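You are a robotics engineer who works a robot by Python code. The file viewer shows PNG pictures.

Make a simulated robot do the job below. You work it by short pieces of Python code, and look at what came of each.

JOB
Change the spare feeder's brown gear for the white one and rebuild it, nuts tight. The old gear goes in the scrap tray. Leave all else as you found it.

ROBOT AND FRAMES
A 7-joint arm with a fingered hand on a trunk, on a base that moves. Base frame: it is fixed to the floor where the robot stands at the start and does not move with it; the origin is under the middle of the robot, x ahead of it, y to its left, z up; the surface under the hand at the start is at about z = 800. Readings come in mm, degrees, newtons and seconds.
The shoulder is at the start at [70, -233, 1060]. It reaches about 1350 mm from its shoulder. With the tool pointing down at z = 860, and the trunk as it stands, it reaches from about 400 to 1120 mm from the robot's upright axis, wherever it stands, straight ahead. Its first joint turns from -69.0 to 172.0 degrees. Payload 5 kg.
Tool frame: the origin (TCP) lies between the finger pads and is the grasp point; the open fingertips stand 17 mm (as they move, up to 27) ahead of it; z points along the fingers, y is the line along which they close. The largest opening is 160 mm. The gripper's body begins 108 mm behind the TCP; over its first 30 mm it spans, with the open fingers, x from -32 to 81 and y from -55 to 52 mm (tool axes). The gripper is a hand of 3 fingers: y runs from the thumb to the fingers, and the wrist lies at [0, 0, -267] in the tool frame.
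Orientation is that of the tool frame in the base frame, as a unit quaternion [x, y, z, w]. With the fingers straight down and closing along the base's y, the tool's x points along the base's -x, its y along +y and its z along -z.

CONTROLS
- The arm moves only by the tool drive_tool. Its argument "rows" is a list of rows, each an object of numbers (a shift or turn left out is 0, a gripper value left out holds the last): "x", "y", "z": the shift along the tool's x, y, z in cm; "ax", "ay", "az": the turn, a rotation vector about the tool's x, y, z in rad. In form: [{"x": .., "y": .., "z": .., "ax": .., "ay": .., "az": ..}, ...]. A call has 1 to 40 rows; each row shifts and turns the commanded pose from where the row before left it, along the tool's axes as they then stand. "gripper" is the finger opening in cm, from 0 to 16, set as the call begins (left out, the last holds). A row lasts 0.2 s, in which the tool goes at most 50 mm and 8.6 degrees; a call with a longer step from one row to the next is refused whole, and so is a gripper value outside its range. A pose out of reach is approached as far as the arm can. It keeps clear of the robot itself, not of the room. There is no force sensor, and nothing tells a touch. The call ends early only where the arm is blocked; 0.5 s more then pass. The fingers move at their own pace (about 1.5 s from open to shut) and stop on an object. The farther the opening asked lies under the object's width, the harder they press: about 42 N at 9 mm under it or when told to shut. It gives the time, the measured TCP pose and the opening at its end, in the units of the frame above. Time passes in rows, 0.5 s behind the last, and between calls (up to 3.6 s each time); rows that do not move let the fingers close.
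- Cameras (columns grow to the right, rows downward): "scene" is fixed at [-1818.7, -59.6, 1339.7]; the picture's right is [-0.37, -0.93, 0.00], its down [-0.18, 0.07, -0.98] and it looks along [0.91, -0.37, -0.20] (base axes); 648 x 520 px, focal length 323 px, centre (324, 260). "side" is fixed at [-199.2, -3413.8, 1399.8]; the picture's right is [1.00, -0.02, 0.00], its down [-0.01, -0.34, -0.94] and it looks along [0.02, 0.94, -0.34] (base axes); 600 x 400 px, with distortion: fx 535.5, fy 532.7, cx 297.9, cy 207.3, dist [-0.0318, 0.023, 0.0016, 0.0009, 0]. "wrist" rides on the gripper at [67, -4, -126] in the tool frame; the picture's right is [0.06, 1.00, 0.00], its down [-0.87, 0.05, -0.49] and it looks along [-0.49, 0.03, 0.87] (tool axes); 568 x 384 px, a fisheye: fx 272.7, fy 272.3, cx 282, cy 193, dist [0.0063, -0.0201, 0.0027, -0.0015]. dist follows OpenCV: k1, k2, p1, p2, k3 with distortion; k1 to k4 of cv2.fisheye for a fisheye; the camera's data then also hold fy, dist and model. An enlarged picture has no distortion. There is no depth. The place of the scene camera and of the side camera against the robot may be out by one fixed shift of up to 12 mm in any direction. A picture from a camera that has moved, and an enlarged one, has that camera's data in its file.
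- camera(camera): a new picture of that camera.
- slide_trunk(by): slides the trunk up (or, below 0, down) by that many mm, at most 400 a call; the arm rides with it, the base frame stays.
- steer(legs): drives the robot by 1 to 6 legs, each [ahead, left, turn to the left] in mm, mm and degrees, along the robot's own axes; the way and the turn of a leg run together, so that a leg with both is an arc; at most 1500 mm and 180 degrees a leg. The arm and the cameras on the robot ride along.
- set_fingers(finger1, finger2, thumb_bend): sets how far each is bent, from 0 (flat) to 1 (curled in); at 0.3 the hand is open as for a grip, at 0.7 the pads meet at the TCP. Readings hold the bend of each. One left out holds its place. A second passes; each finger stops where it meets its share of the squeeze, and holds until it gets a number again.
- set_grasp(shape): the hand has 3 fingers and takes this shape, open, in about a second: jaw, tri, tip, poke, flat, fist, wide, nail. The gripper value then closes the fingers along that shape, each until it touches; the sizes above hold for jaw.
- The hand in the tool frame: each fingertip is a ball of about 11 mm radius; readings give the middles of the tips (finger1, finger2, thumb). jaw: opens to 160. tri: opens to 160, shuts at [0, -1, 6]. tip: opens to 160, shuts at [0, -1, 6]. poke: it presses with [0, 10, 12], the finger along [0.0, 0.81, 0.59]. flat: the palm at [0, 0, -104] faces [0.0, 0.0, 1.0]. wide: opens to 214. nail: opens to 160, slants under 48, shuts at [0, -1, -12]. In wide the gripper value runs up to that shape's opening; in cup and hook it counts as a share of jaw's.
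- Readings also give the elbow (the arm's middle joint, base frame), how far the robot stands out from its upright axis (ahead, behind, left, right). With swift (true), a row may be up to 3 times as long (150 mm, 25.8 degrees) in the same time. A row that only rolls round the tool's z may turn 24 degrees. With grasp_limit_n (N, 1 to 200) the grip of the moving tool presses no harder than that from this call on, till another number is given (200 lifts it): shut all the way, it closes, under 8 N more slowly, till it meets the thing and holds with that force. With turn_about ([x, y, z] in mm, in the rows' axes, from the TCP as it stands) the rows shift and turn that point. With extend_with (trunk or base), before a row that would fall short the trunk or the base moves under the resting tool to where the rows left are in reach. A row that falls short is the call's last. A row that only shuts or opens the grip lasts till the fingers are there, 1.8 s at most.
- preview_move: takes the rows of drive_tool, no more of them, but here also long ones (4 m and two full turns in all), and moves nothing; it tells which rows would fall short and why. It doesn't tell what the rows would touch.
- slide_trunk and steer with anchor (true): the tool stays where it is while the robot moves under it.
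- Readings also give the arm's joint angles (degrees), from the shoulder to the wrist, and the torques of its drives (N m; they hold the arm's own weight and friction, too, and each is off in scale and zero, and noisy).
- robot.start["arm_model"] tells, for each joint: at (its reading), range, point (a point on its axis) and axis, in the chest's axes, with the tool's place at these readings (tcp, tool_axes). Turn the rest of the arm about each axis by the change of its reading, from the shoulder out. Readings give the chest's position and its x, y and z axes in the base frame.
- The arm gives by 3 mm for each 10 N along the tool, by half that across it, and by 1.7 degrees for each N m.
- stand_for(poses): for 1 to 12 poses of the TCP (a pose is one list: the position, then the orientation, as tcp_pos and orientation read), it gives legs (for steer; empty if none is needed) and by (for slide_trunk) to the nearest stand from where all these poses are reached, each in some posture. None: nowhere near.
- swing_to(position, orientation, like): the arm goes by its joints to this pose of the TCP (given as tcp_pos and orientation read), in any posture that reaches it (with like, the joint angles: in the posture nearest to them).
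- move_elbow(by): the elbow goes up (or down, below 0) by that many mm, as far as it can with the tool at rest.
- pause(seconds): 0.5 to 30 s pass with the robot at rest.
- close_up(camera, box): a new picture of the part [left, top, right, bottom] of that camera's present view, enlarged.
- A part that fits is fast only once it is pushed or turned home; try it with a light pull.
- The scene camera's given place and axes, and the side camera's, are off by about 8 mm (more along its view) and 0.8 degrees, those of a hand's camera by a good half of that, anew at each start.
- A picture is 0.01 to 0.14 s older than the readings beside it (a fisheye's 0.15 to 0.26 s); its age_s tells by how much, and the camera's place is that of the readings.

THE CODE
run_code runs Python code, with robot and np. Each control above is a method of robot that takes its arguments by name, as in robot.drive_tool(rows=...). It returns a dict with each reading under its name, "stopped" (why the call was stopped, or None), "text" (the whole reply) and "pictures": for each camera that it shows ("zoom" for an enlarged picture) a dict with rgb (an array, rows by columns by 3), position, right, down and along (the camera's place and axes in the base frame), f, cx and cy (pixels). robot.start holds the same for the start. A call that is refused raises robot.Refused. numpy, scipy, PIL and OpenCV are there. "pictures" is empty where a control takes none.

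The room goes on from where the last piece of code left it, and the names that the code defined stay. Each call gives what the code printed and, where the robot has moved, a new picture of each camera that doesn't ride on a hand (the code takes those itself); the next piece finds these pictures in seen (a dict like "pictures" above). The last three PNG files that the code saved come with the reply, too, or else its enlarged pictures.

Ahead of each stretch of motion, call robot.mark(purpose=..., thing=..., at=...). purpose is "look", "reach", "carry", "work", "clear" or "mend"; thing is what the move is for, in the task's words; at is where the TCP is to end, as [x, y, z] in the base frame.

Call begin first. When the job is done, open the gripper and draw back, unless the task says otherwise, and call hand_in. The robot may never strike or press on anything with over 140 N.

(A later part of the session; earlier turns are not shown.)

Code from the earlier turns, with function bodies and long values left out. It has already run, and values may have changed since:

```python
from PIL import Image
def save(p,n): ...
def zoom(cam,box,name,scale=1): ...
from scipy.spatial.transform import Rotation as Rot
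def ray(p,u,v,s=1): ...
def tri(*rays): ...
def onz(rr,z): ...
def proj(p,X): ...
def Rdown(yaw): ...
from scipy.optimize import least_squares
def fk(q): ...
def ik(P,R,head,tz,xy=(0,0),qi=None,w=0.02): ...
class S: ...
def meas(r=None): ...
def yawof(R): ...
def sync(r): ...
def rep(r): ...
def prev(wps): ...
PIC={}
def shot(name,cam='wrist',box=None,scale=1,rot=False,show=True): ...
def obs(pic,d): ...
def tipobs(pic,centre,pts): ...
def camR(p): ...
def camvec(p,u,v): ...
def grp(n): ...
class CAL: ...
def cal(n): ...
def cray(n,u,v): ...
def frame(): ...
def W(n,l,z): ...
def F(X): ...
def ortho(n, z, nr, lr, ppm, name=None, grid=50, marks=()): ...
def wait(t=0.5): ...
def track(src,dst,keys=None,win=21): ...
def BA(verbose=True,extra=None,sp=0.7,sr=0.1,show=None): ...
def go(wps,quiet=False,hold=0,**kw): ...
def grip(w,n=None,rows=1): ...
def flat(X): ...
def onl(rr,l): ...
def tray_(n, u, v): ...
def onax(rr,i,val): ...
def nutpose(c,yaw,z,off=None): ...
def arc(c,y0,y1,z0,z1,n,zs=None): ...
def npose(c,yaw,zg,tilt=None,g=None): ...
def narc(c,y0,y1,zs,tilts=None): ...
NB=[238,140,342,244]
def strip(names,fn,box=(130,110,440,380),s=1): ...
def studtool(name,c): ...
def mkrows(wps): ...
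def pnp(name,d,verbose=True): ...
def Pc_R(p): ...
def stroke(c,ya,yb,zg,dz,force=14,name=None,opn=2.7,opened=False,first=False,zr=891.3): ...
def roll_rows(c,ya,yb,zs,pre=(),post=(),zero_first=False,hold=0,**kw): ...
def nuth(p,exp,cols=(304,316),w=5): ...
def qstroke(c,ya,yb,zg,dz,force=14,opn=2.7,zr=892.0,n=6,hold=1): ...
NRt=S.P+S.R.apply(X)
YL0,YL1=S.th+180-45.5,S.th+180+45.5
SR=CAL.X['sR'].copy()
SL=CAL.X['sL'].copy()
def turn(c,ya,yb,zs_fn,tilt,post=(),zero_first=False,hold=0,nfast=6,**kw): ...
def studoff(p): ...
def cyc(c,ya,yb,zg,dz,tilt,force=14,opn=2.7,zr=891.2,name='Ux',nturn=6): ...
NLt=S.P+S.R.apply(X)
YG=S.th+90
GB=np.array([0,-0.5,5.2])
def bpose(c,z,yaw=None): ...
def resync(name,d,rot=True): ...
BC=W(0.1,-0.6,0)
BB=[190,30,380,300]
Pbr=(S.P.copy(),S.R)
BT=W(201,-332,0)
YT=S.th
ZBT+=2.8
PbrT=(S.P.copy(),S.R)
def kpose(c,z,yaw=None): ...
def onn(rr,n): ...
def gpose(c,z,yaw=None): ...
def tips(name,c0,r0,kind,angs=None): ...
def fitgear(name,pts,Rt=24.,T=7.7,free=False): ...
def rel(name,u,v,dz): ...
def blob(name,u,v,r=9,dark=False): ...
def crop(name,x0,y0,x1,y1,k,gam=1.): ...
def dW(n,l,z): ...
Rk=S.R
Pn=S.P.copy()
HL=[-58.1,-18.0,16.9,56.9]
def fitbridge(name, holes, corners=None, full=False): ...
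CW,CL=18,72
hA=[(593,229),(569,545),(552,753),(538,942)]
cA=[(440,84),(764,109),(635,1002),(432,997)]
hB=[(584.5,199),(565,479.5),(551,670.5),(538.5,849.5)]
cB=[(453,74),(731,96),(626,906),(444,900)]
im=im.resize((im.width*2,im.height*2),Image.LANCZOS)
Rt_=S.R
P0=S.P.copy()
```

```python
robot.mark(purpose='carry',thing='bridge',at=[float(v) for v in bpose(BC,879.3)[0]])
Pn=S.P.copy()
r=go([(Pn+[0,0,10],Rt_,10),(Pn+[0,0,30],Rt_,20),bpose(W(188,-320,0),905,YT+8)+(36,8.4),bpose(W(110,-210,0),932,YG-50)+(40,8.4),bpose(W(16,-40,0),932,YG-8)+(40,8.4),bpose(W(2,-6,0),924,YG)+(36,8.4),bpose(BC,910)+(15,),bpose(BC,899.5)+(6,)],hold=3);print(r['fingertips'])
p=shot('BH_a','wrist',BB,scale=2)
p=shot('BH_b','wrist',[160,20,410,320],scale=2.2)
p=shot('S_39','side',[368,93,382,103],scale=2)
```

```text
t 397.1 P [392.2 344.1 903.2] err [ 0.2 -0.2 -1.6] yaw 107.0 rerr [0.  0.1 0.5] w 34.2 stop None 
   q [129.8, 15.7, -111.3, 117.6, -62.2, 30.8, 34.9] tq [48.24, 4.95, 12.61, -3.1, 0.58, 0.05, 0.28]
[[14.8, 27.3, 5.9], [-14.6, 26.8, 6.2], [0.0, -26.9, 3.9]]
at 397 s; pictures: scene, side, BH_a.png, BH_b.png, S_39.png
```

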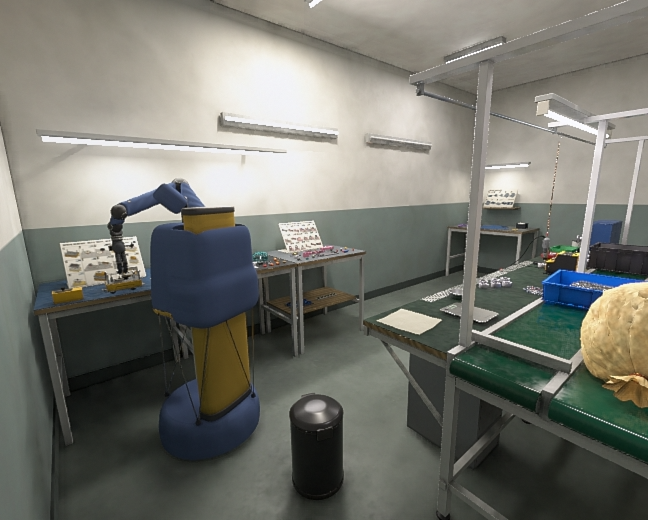

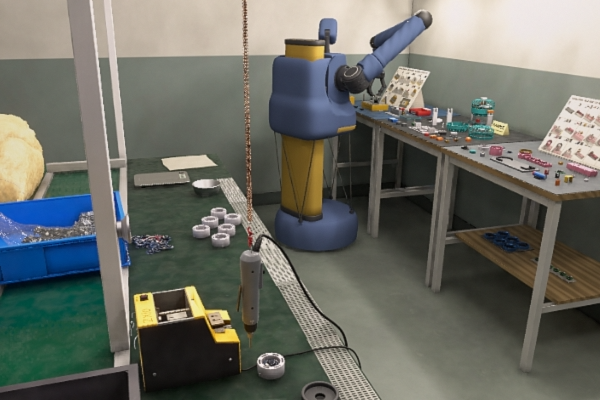

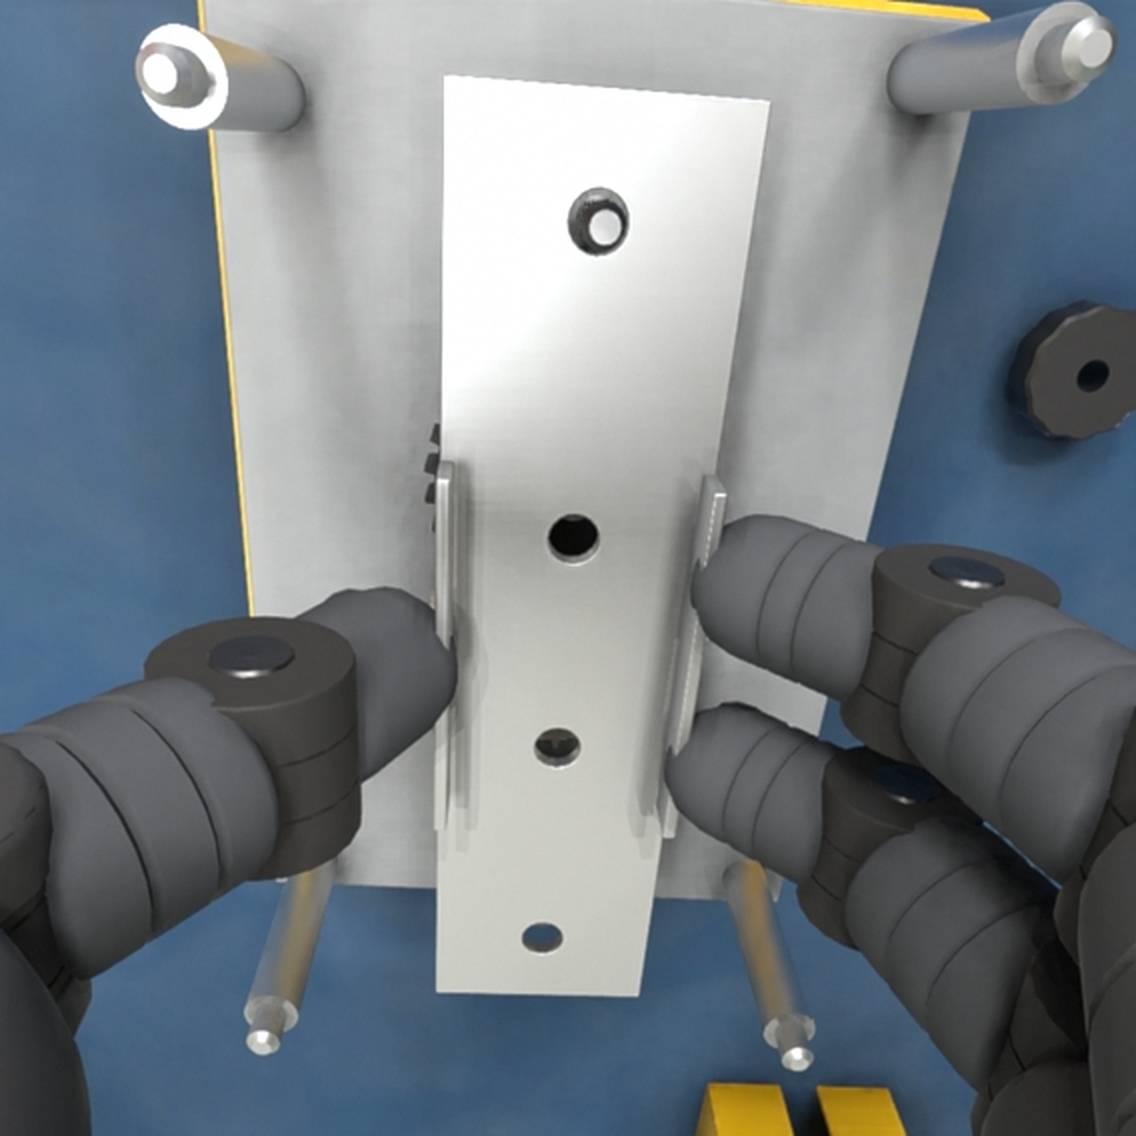

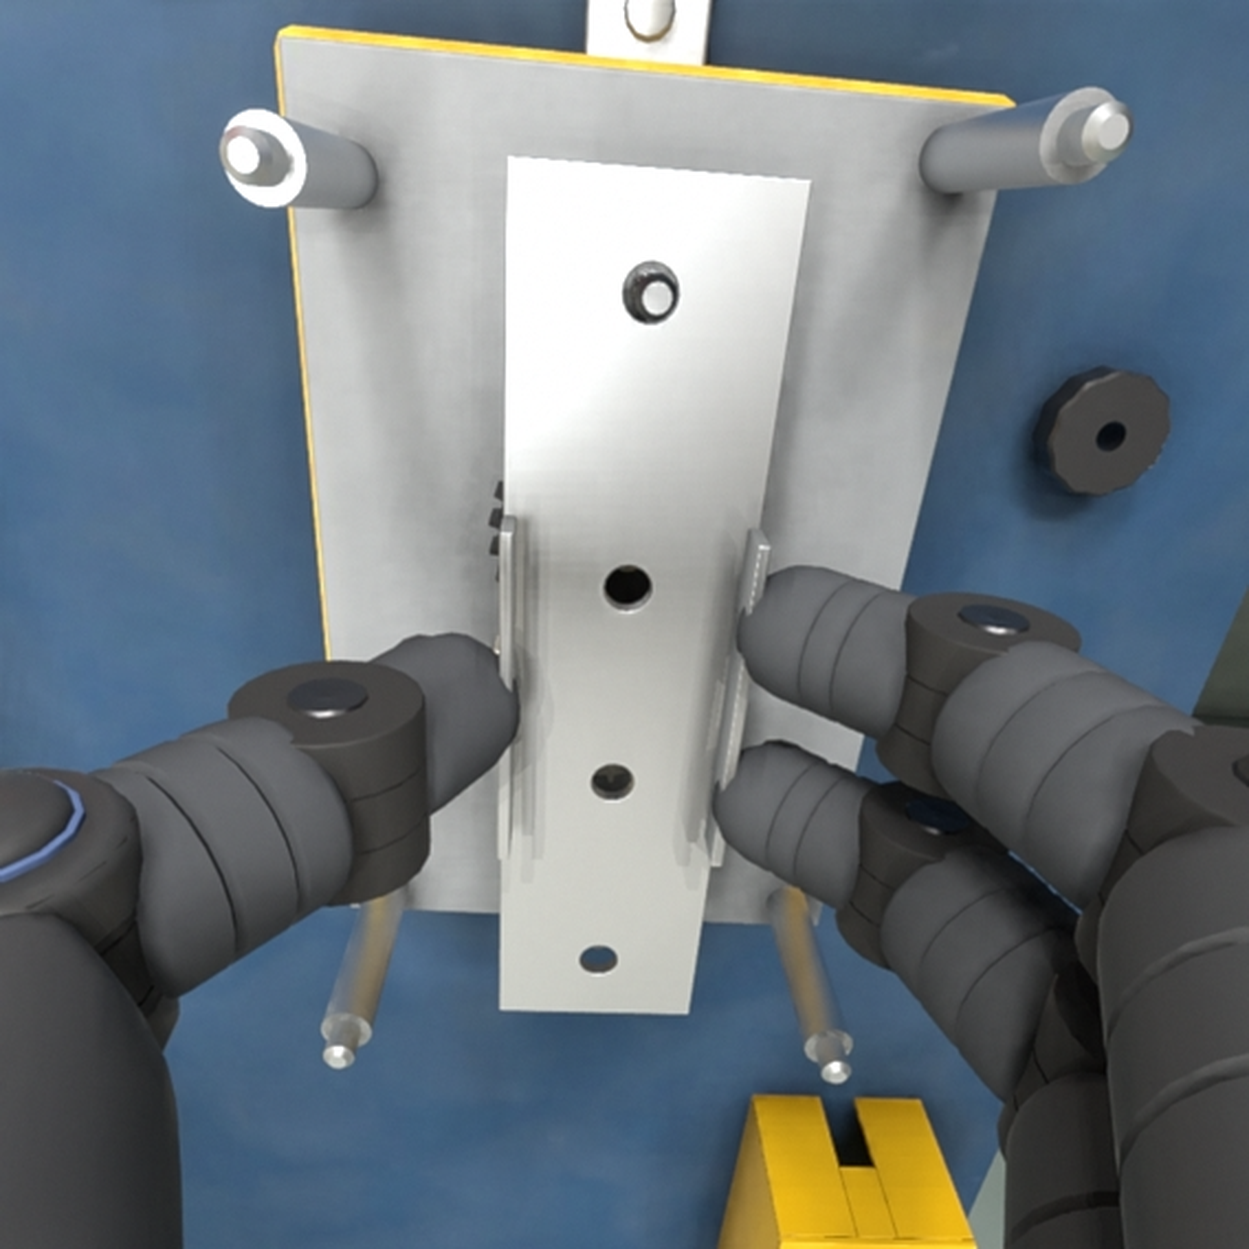

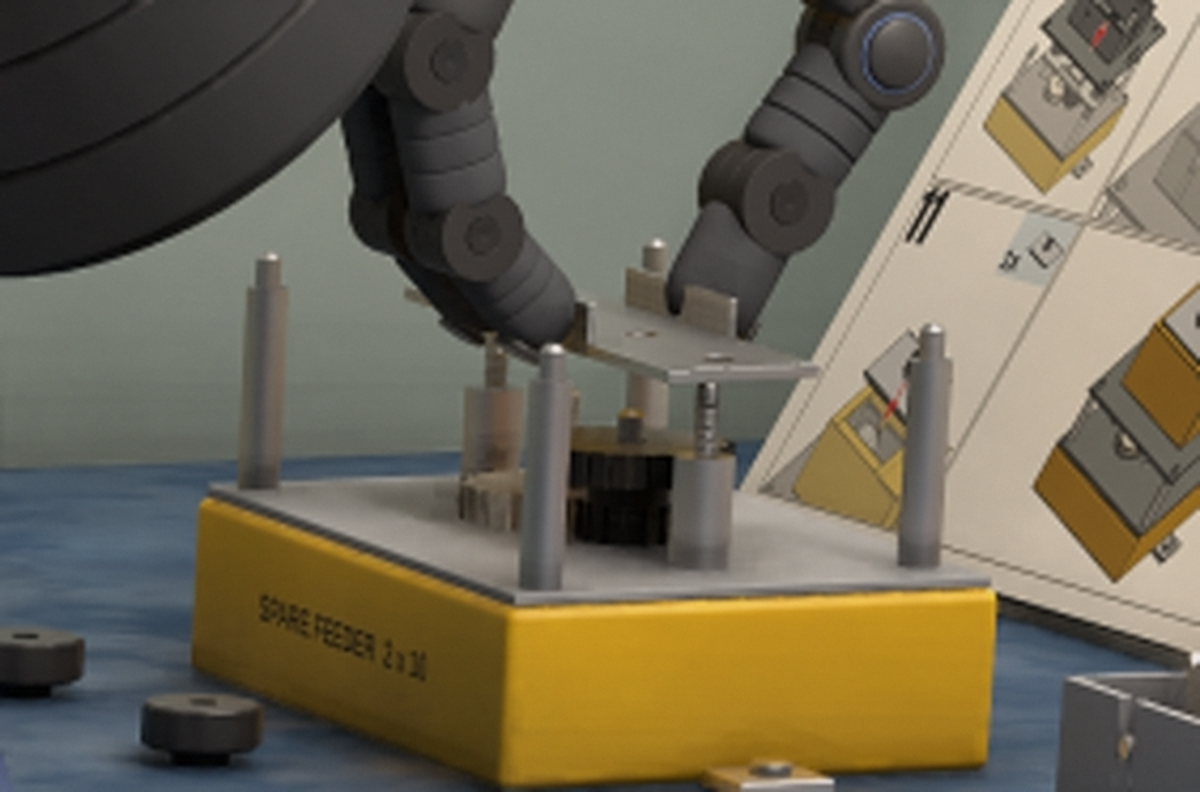

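```python
Pv,Rv=pnp('BH_a',dict(sR=(604,227),pBL=(262,1042),pFL=(796,1059),pBR=(159,72),pFR=(1096,47)))
hH=[(598,221),(573.5,538),(557,747),(542,937)]
x,res,Rl=fitbridge('BH_a',hH);print(x,res)
zt=Pv[2]+x[2];print('bridge top',zt)
for q,k in zip(hH,('sR','aR','aL','sL')): print(k,(F(onz(cray('BH_a',*q),zt))-F(CAL.X[k])).round(2))
Pa_,Ra_=pnp('AB_f',dict(sR=(603,242),aR=(571,549),aL=(553,758),sL=(538,1002),pBR=(68,65)))
for q,k in zip(hA,('sR','aR','aL','sL')): print('ref',k,(F(onz(cray('AB_f',*q),Pa_[2]-9.87))-F(CAL.X[k])).round(2))
```

```text
pnp true-cmd [1.26 1.15 0.07] rot vs cmd [ 0.35 -0.03  0.58] res [1.8 0.6 0.9 0.8 1.3]
[ -0.47  -1.62 -10.24   0.06] [0.2 0.5 0.6 0.3]
bridge top 894.5919309052264
sR [ 1.4  -0.86  5.98]
aR [ 0.92 -0.84 18.65]
aL [ 0.36 -0.79 18.78]
sL [-0.12 -0.48  5.53]
pnp true-cmd [0.21 0.58 0.21] rot vs cmd [0.03 0.16 0.14] res [1.  0.8 1.1 1.  0.7]
ref sR [  0.3   -0.23 -13.79]
ref aR [ 0.16 -0.13 -1.13]
ref aL [ 0.05 -0.17 -1.  ]
ref sL [ -0.18  -0.11 -14.24]
at 397 s; pictures: none, as the robot has not moved
```

```python
Rb_=Rot.from_euler('z',-0.65,degrees=True)*S.R
P1=S.P+dW(-0.6,0.6,-1.2)
r=go([(P1,Rb_,5),(P1+[0,0,-9],Rb_,3)],hold=1)
p=shot('BI_a','wrist',BB,scale=2)
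```

```text
t 398.2 P [392.7 345.5 894.8] err [1.4 0.8 0.2] yaw 106.1 rerr [0.2 0.1 0.3] w 34.1 stop None 
   q [128.9, 15.7, -111.4, 117.9, -62.0, 29.8, 36.1] tq [50.53, 5.51, 12.78, -3.76, 0.49, 0.05, 0.05]
at 398 s; pictures: scene, side, BI_a.png
```

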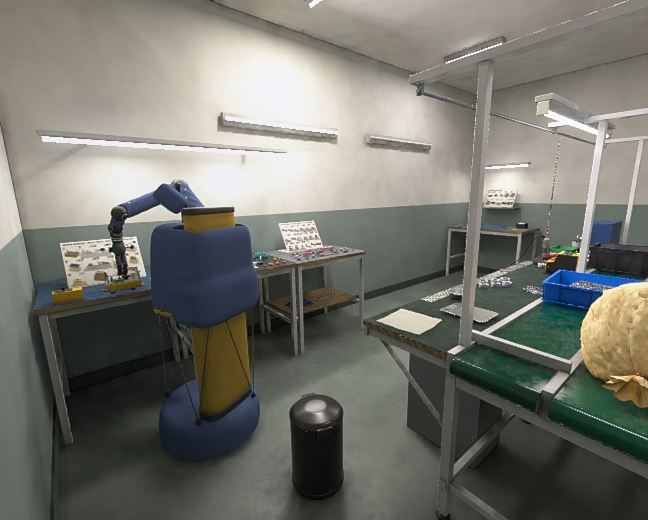

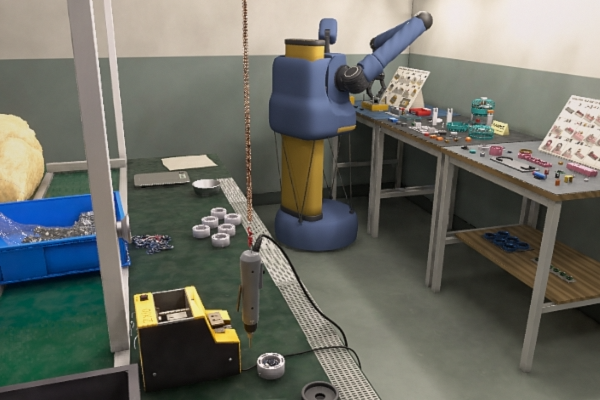

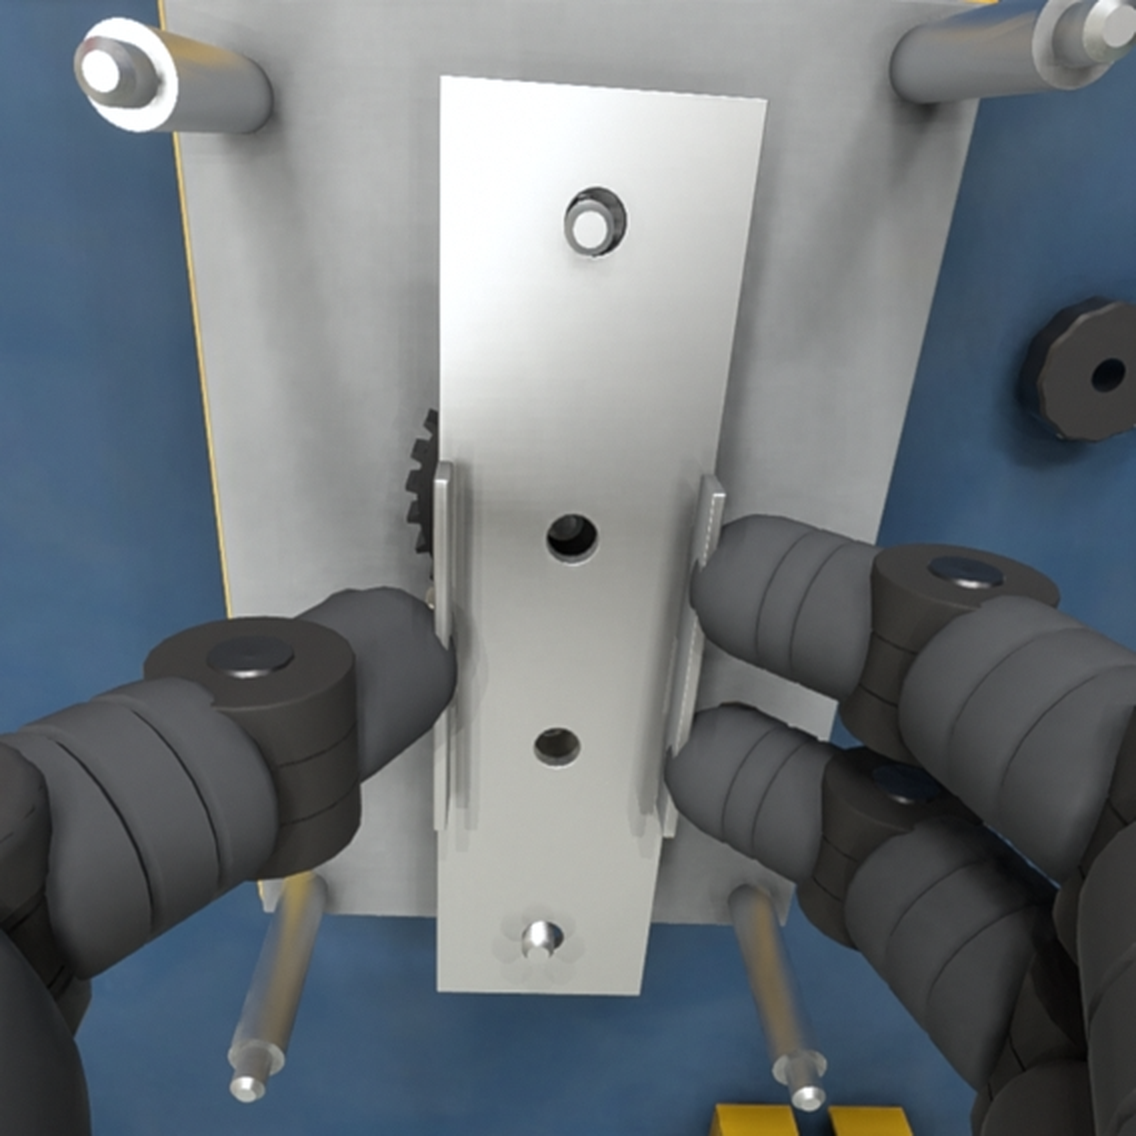

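```python
Rb_=Rot.from_euler('z',0.15,degrees=True)*S.R
P1=S.P+dW(0.65,-0.2,-3)
r=go([(P1,Rb_,5),(P1+[0,0,-7.0],Rb_,2.4)],hold=1)
p=shot('BJ_a','wrist',BB,scale=2)
p=shot('S_40','side',[368,93,382,103],scale=2)
```

```text
t 399.5 P [393.  345.8 884.9] err [1.  1.1 0.4] yaw 106.1 rerr [0.1 0.  0.1] w 34.1 stop None 
   q [128.2, 15.5, -111.6, 118.0, -61.9, 28.8, 36.2] tq [48.96, 4.42, 12.71, -4.55, 0.39, 0.24, -0.15]
at 400 s; pictures: scene, side, BJ_a.png, S_40.png
```

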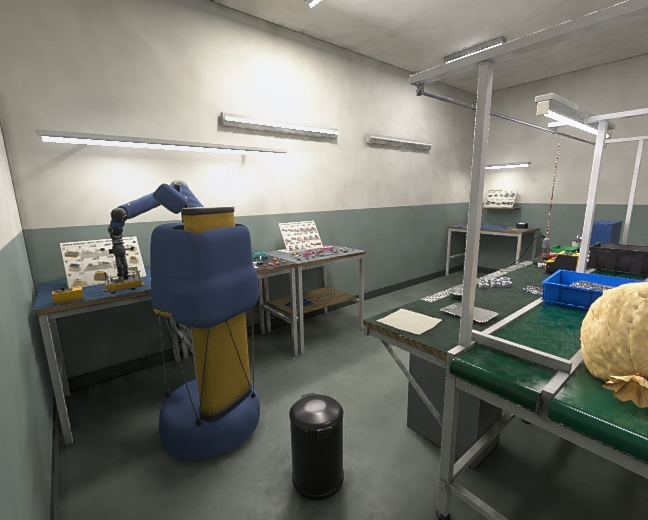

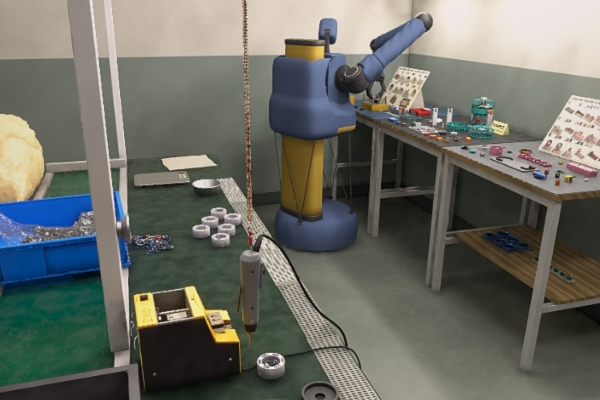

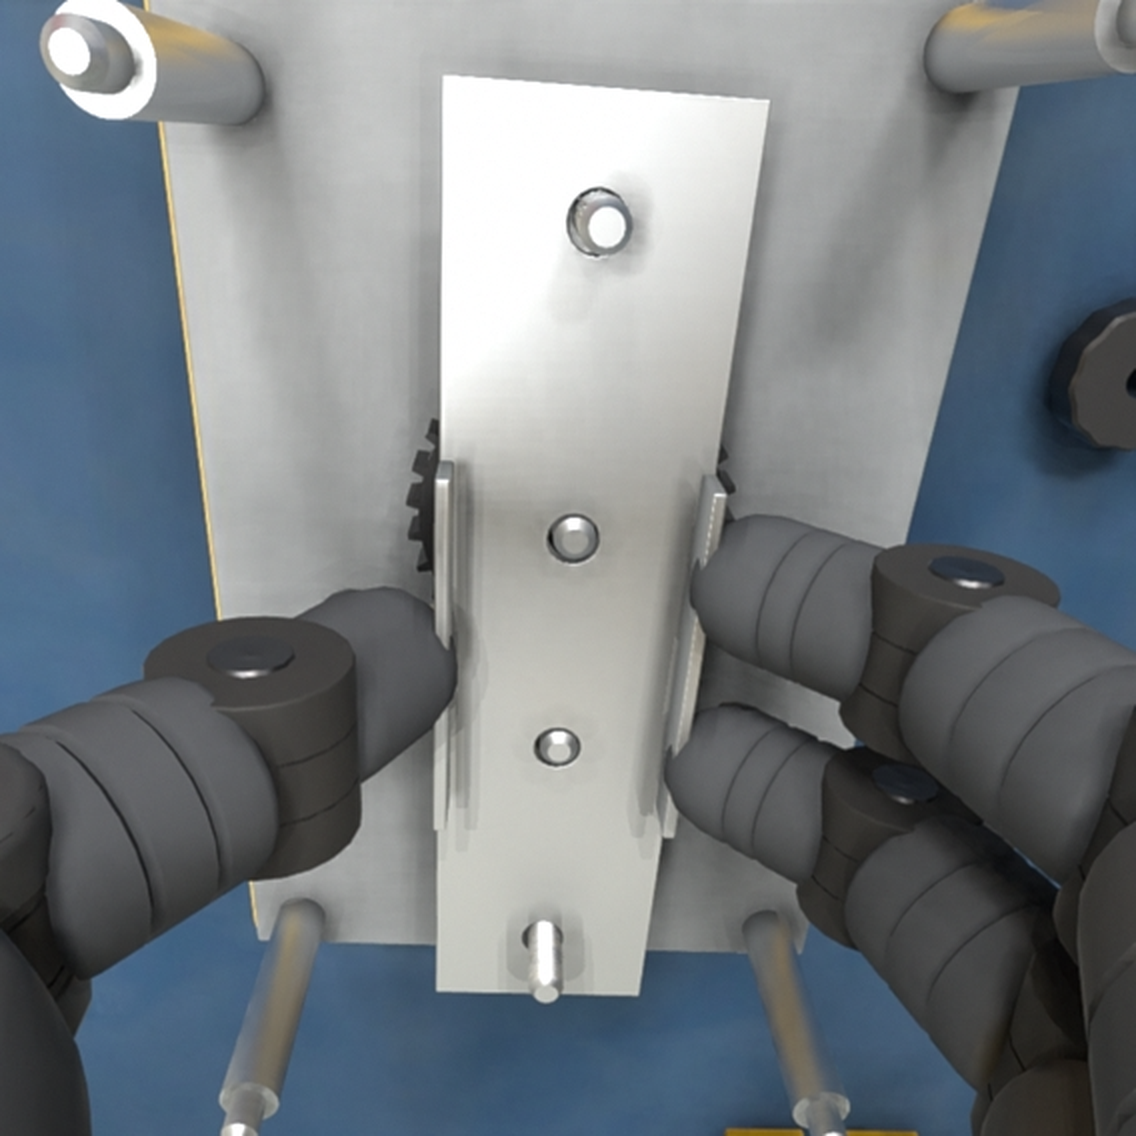

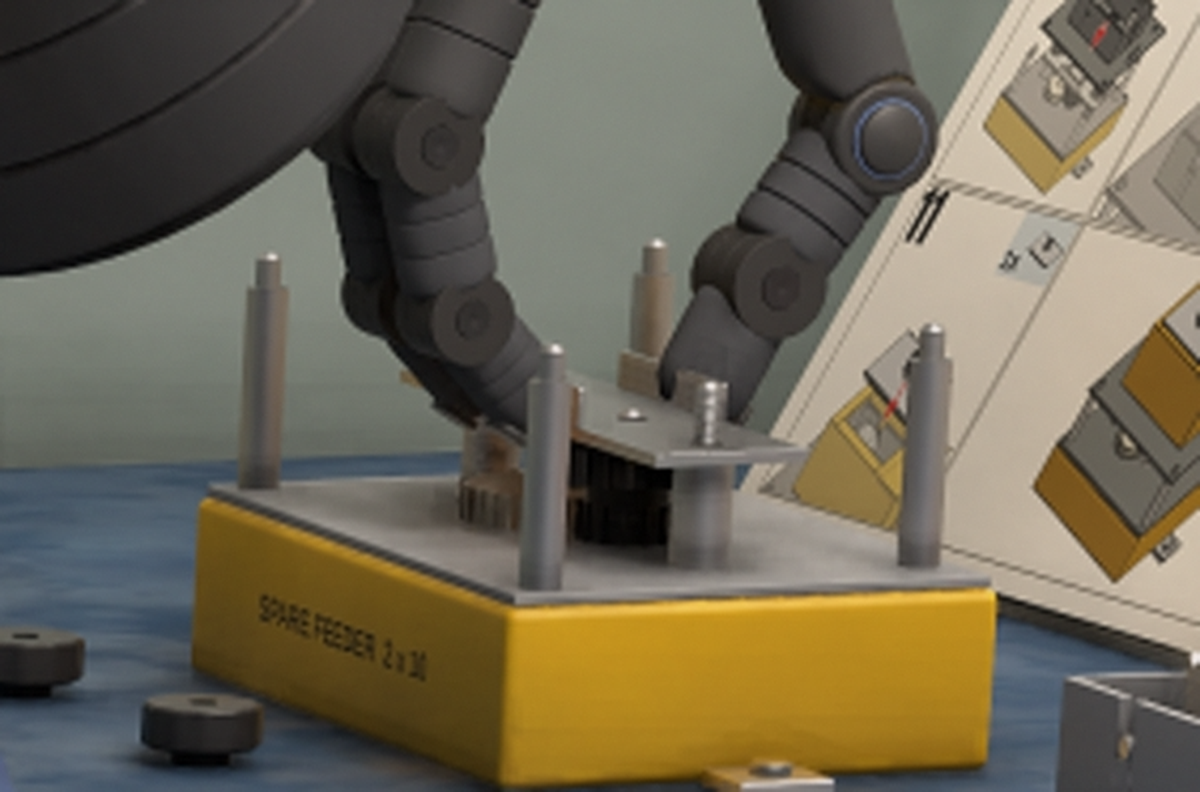

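```python
Pq,Rq=pnp('BJ_a',dict(sR=(607,227),aR=(575,539),aL=(558,748),sL=(546,994),pBR=(67,49)))
print(NRt,F(NRt),NLt,F(NLt),F(SR),F(SL),YL0,YL1)
# nuts as seen from here earlier
for n_,uv in (('BH_a',(1093,375)),('AV_a',(1186,371)),('BC_a',(1096,519))): print(n_,F(onz(cray(n_,*uv),816)).round(1))
NR2=W(-112.0,-33.5,0)
robot.mark(purpose='clear',thing='bridge',at=[float(v) for v in S.P+[0,0,40]])
r=grip(4.4,25,rows=1)
Pn=S.P.copy();Rn=S.R
r=go([(Pn+[0,0,14],Rn,14),(Pn+[0,0,42],Rn,28)],quiet=True)
robot.mark(purpose='reach',thing='right nut',at=[float(v) for v in npose(NR2,20,812.8,-2)[0]])
r=go([npose(W(-45,-8,0),YG-32,932,-2)+(40,8.4),npose(W(-100,-26,0),YG-65,912,-2)+(40,8.4),npose(NR2,20,865,-2)+(40,8.4),npose(NR2,20,838,-2)+(14,)],hold=3,gripper=3.4,grasp_limit_n=14)
p=shot('BK_a','wrist',[205,95,365,255],scale=2)
```

```text
pnp true-cmd [0.44 1.89 0.3 ] rot vs cmd [0.22 0.15 0.19] res [1.2 1.1 0.5 1.4 1.3]
[293.28 280.87 815.59] [-112.88  -33.44  815.59] [264.63 378.98 815.54] [-112.56   68.76  815.54] [ -0.17 -58.15 888.82] [  0.06  56.85 889.24] 150.95840946271574 241.95840946271574
BH_a [-110.4  -32.9  816. ]
AV_a [-110.8  -33.   816. ]
BC_a [-110.7  -32.7  816. ]
t 400.7 P [393.4 345.7 883.1] err [ 1.4  1.  -1.4] yaw 106.1 rerr [0.1 0.  0.1] w 43.9 stop None 
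   q [128.1, 15.5, -111.7, 118.0, -61.9, 28.8, 36.1] tq [49.91, 4.92, 13.42, -4.72, 0.56, 0.12, 0.03]
   tips [[14.2, 32.1, 6.1], [-14.8, 32.0, 5.9], [0.0, -33.7, 5.4]] [0.59, 0.59, 0.59]
t 404.8 P [297.4 277.3 842.8] err [ 2.1 -1.2 -0.1] yaw 20.4 rerr [-0.  -0.   0.4] w 33.5 stop None 
   q [122.6, 14.6, -102.4, 132.6, -64.4, 19.0, 138.7] tq [45.47, 5.25, 11.18, -3.03, 0.37, 0.0, -0.08]
at 405 s; pictures: scene, side, BK_a.png
```

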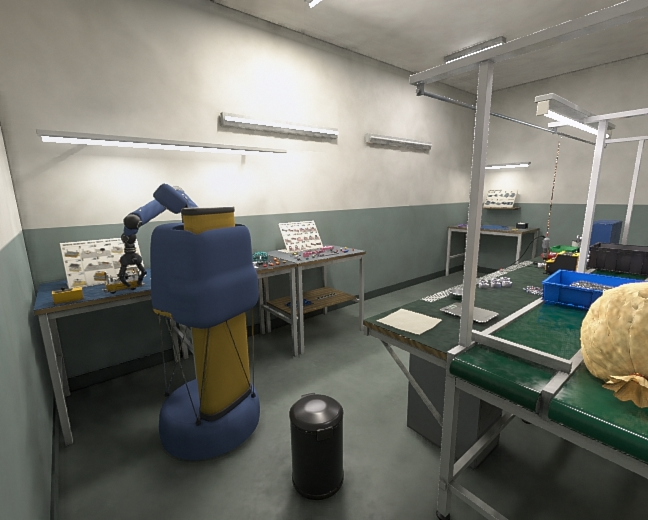

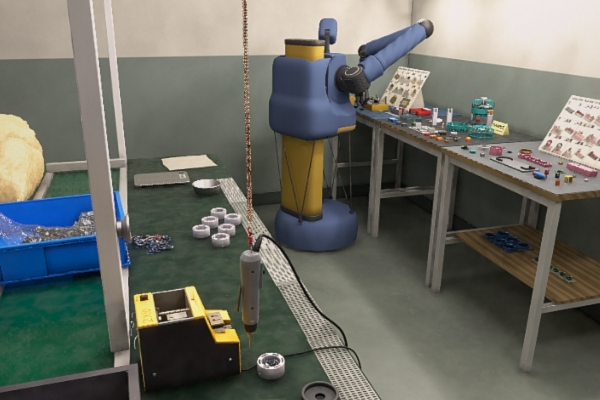

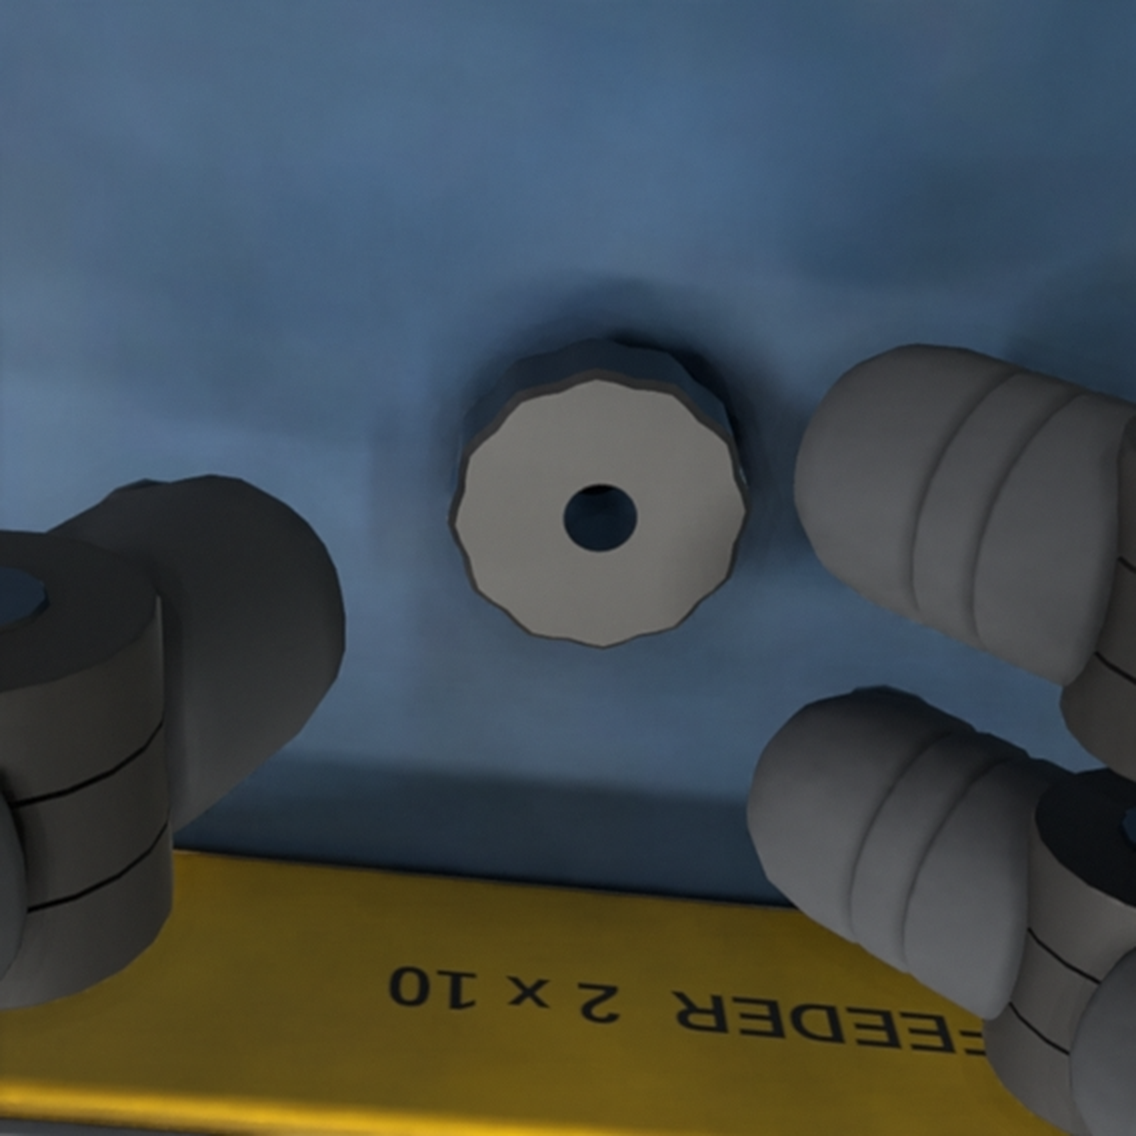

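```python
c=S.P+rel('BK_a',600,518,815.6-S.P[2]);print(F(c).round(1),F(NR2))
c[2]=0;NR3=c.copy()
assert np.linalg.norm(NR3-NR2)<4
r=go([npose(NR3,20,821,-2)+(17,),npose(NR3,20,812.9,-2)+(4.2,)],quiet=True)
r=grip(0,14,rows=1)
p=shot('BL_a','wrist',NB,scale=1.5)
p=shot('S_41','side',[355,98,375,112],scale=1.5)
```

```text
[-112.7  -32.   815.6] [-112.   -33.5    0. ]
t 407.0 P [296.  278.6 819.6] err [ 1.8 -1.1  1.8] yaw 20.4 rerr [-0.7 -0.2  0.4] w 15.4 stop None 
   q [120.7, 13.6, -103.6, 132.4, -64.6, 16.9, 138.7] tq [43.1, 5.38, 10.96, -1.63, 1.31, -0.41, 0.12]
   tips [[15.2, 13.7, 5.7], [-15.0, 15.3, 5.8], [0.5, -24.2, 5.0]] [0.69, 0.68, 0.65]
at 407 s; pictures: scene, side, BL_a.png, S_41.png
```

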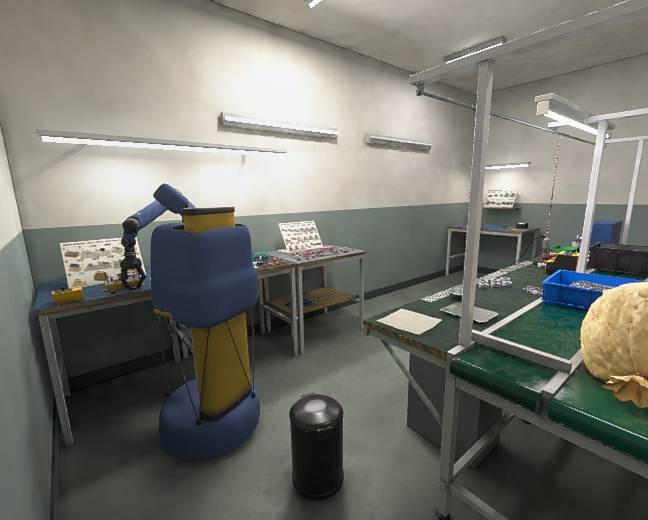

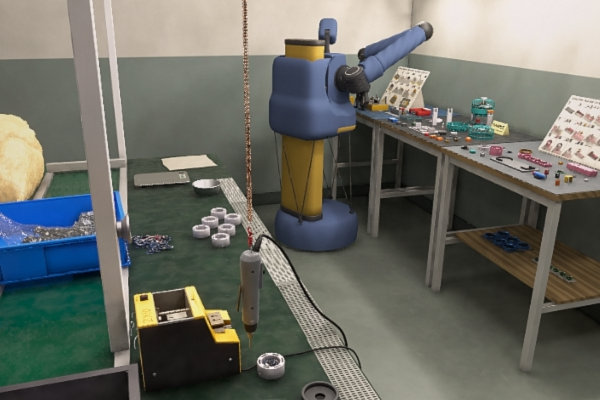

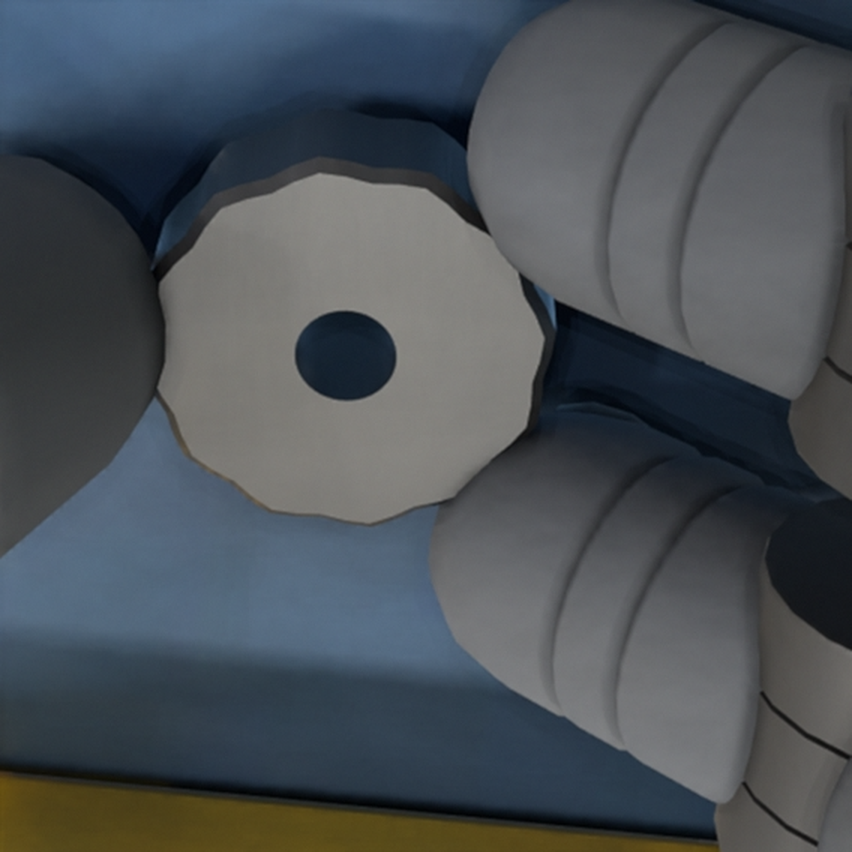

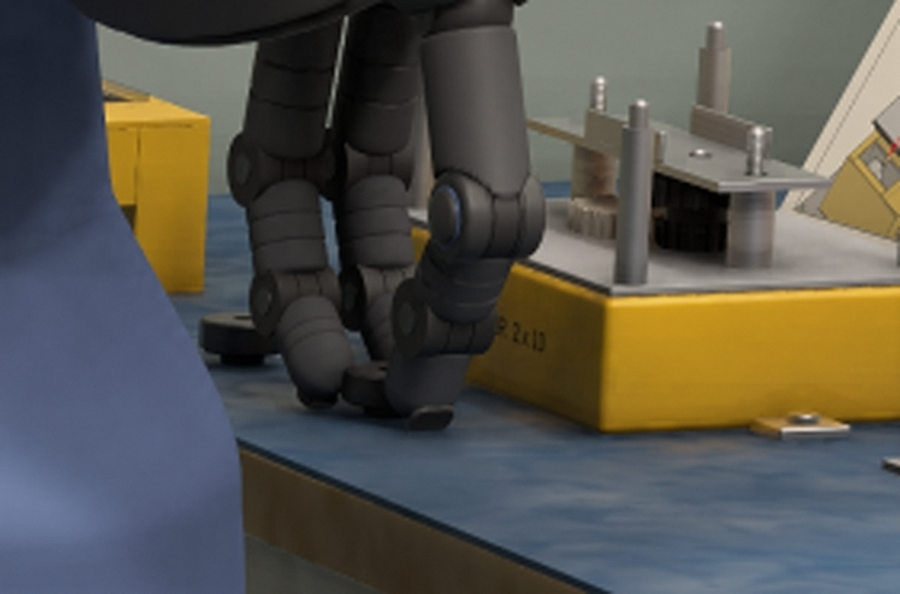

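```python
robot.mark(purpose='carry',thing='right nut',at=[float(v) for v in npose(SR,66,889.9,-2)[0]])
r=go([npose(NR3,20,822,-2)+(5,),npose(NR3,22,845,-2)+(14,)],hold=1);print(r['fingertips'])
p=shot('BM_a','wrist',NB,scale=1.5)
```

```text
t 408.4 P [294.6 280.8 849.4] err [ 0.3  1.  -0.5] yaw 22.4 rerr [ 0.1 -0.1  0.4] w 15.4 stop None 
   q [123.1, 14.8, -102.0, 132.4, -64.3, 19.6, 136.8] tq [45.33, 5.48, 11.97, -2.65, 0.51, 0.21, 0.2]
[[15.1, 13.1, 5.3], [-15.0, 15.6, 5.8], [-0.1, -22.6, 4.5]]
at 408 s; pictures: scene, side, BM_a.png
```

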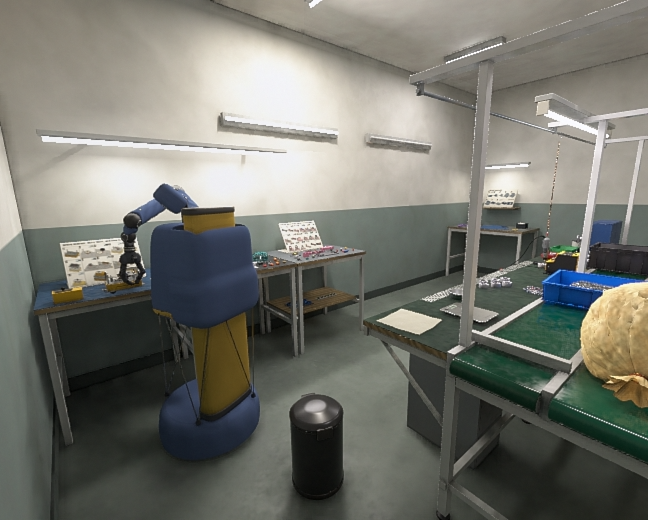

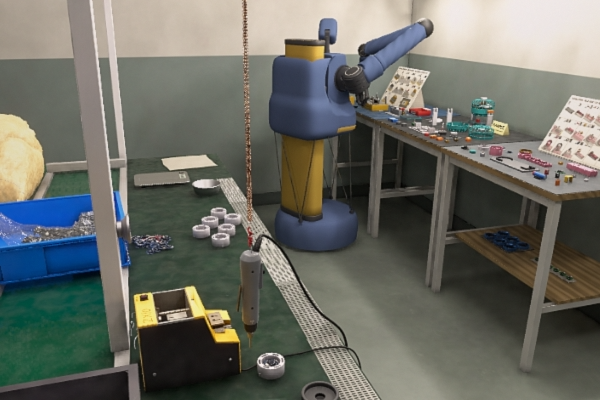

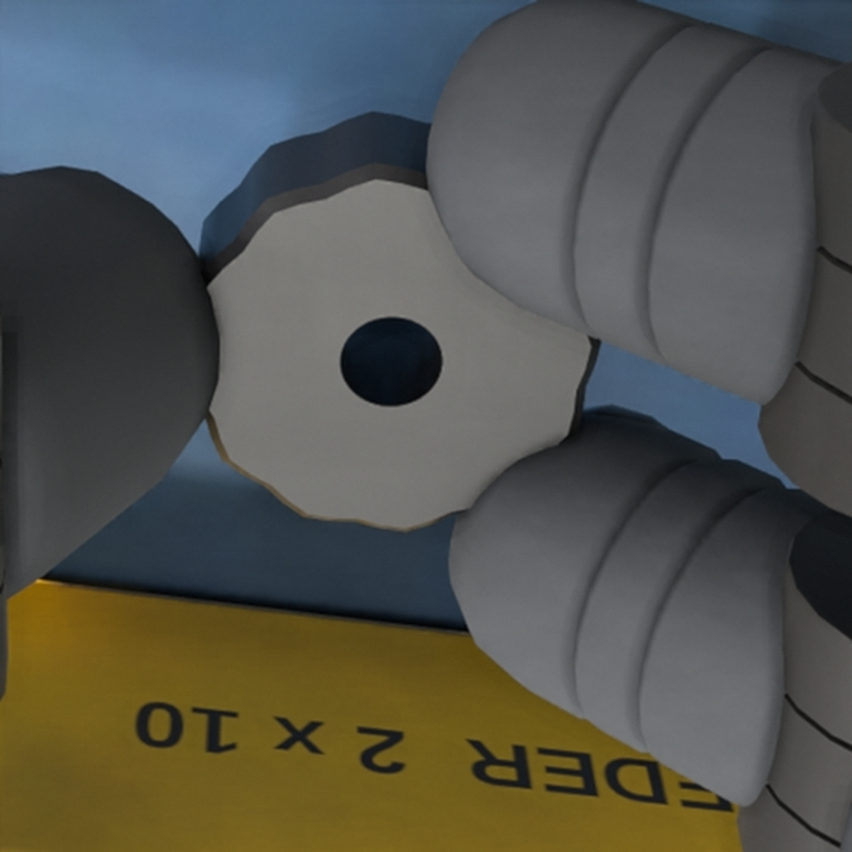

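```python
print([k for k in PIC if PIC[k]['rgb'].shape[0]==568][-110:])
ims=[Image.fromarray(np.asarray(PIC[k]['rgb']).astype('uint8')) for k in ('L16','X3','L5','BM_a')]
im=Image.new('RGB',(1136,1136))
for i,a in enumerate(ims): im.paste(a.resize((568,568)),((i%2)*568,(i//2)*568))
im.save('t.png')
p=shot('S_42','side',[355,95,375,109],scale=2)
p=shot('C_25','scene',[118,270,144,296],scale=2)
```

```text
['U4a', 'U4', 'U5a', 'U5', 'U6a', 'U6', 'U7a', 'U7b', 'U7', 'U8a', 'U8b', 'U8', 'U9a', 'U9b', 'U9', 'U10a', 'U10b', 'U10', 'V_f', 'W_f', 'U11b', 'U11', 'U12b', 'U12', 'U13', 'Ux', 'U14', 'X0', 'X1', 'X2', 'Y_f', 'Y_g', 'Z0', 'Z1', 'L1a', 'L1', 'L2a', 'L2', 'L3a', 'L3', 'L4a', 'L4', 'L5a', 'L5', 'L6a', 'L6', 'L7a', 'L7', 'L8a', 'L8', 'L9a', 'L9', 'L10', 'L11a', 'L11', 'L12a', 'L12', 'L13a', 'L13', 'L14a', 'L14', 'L15a', 'L15', 'L16a', 'L16', 'X3', 'AA_f', 'AB_f', 'AC_f', 'AD_f', 'AF_f', 'AG_f', 'AH_f', 'AH_g', 'AI_f', 'AJ_f', 'AK_f', 'AL_f', 'AM_f', 'AN_f', 'AO_f', 'AP_f', 'AN_a', 'AN_b', 'AO_a', 'AP_a', 'AQ_a', 'AR_a', 'AS_a', 'AT_a', 'AU_a', 'AV_a', 'AW_a', 'AX_a', 'AY_a', 'AZ_a', 'BA_a', 'BB_a', 'BC_a', 'BD_a', 'BE_a', 'BF_a', 'BG_a', 'BH_a', 'BH_b', 'BI_a', 'BJ_a', 'BK_a', 'BL_a', 'BM_a']
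at 408 s; pictures: t.png, S_42.png, C_25.png
```

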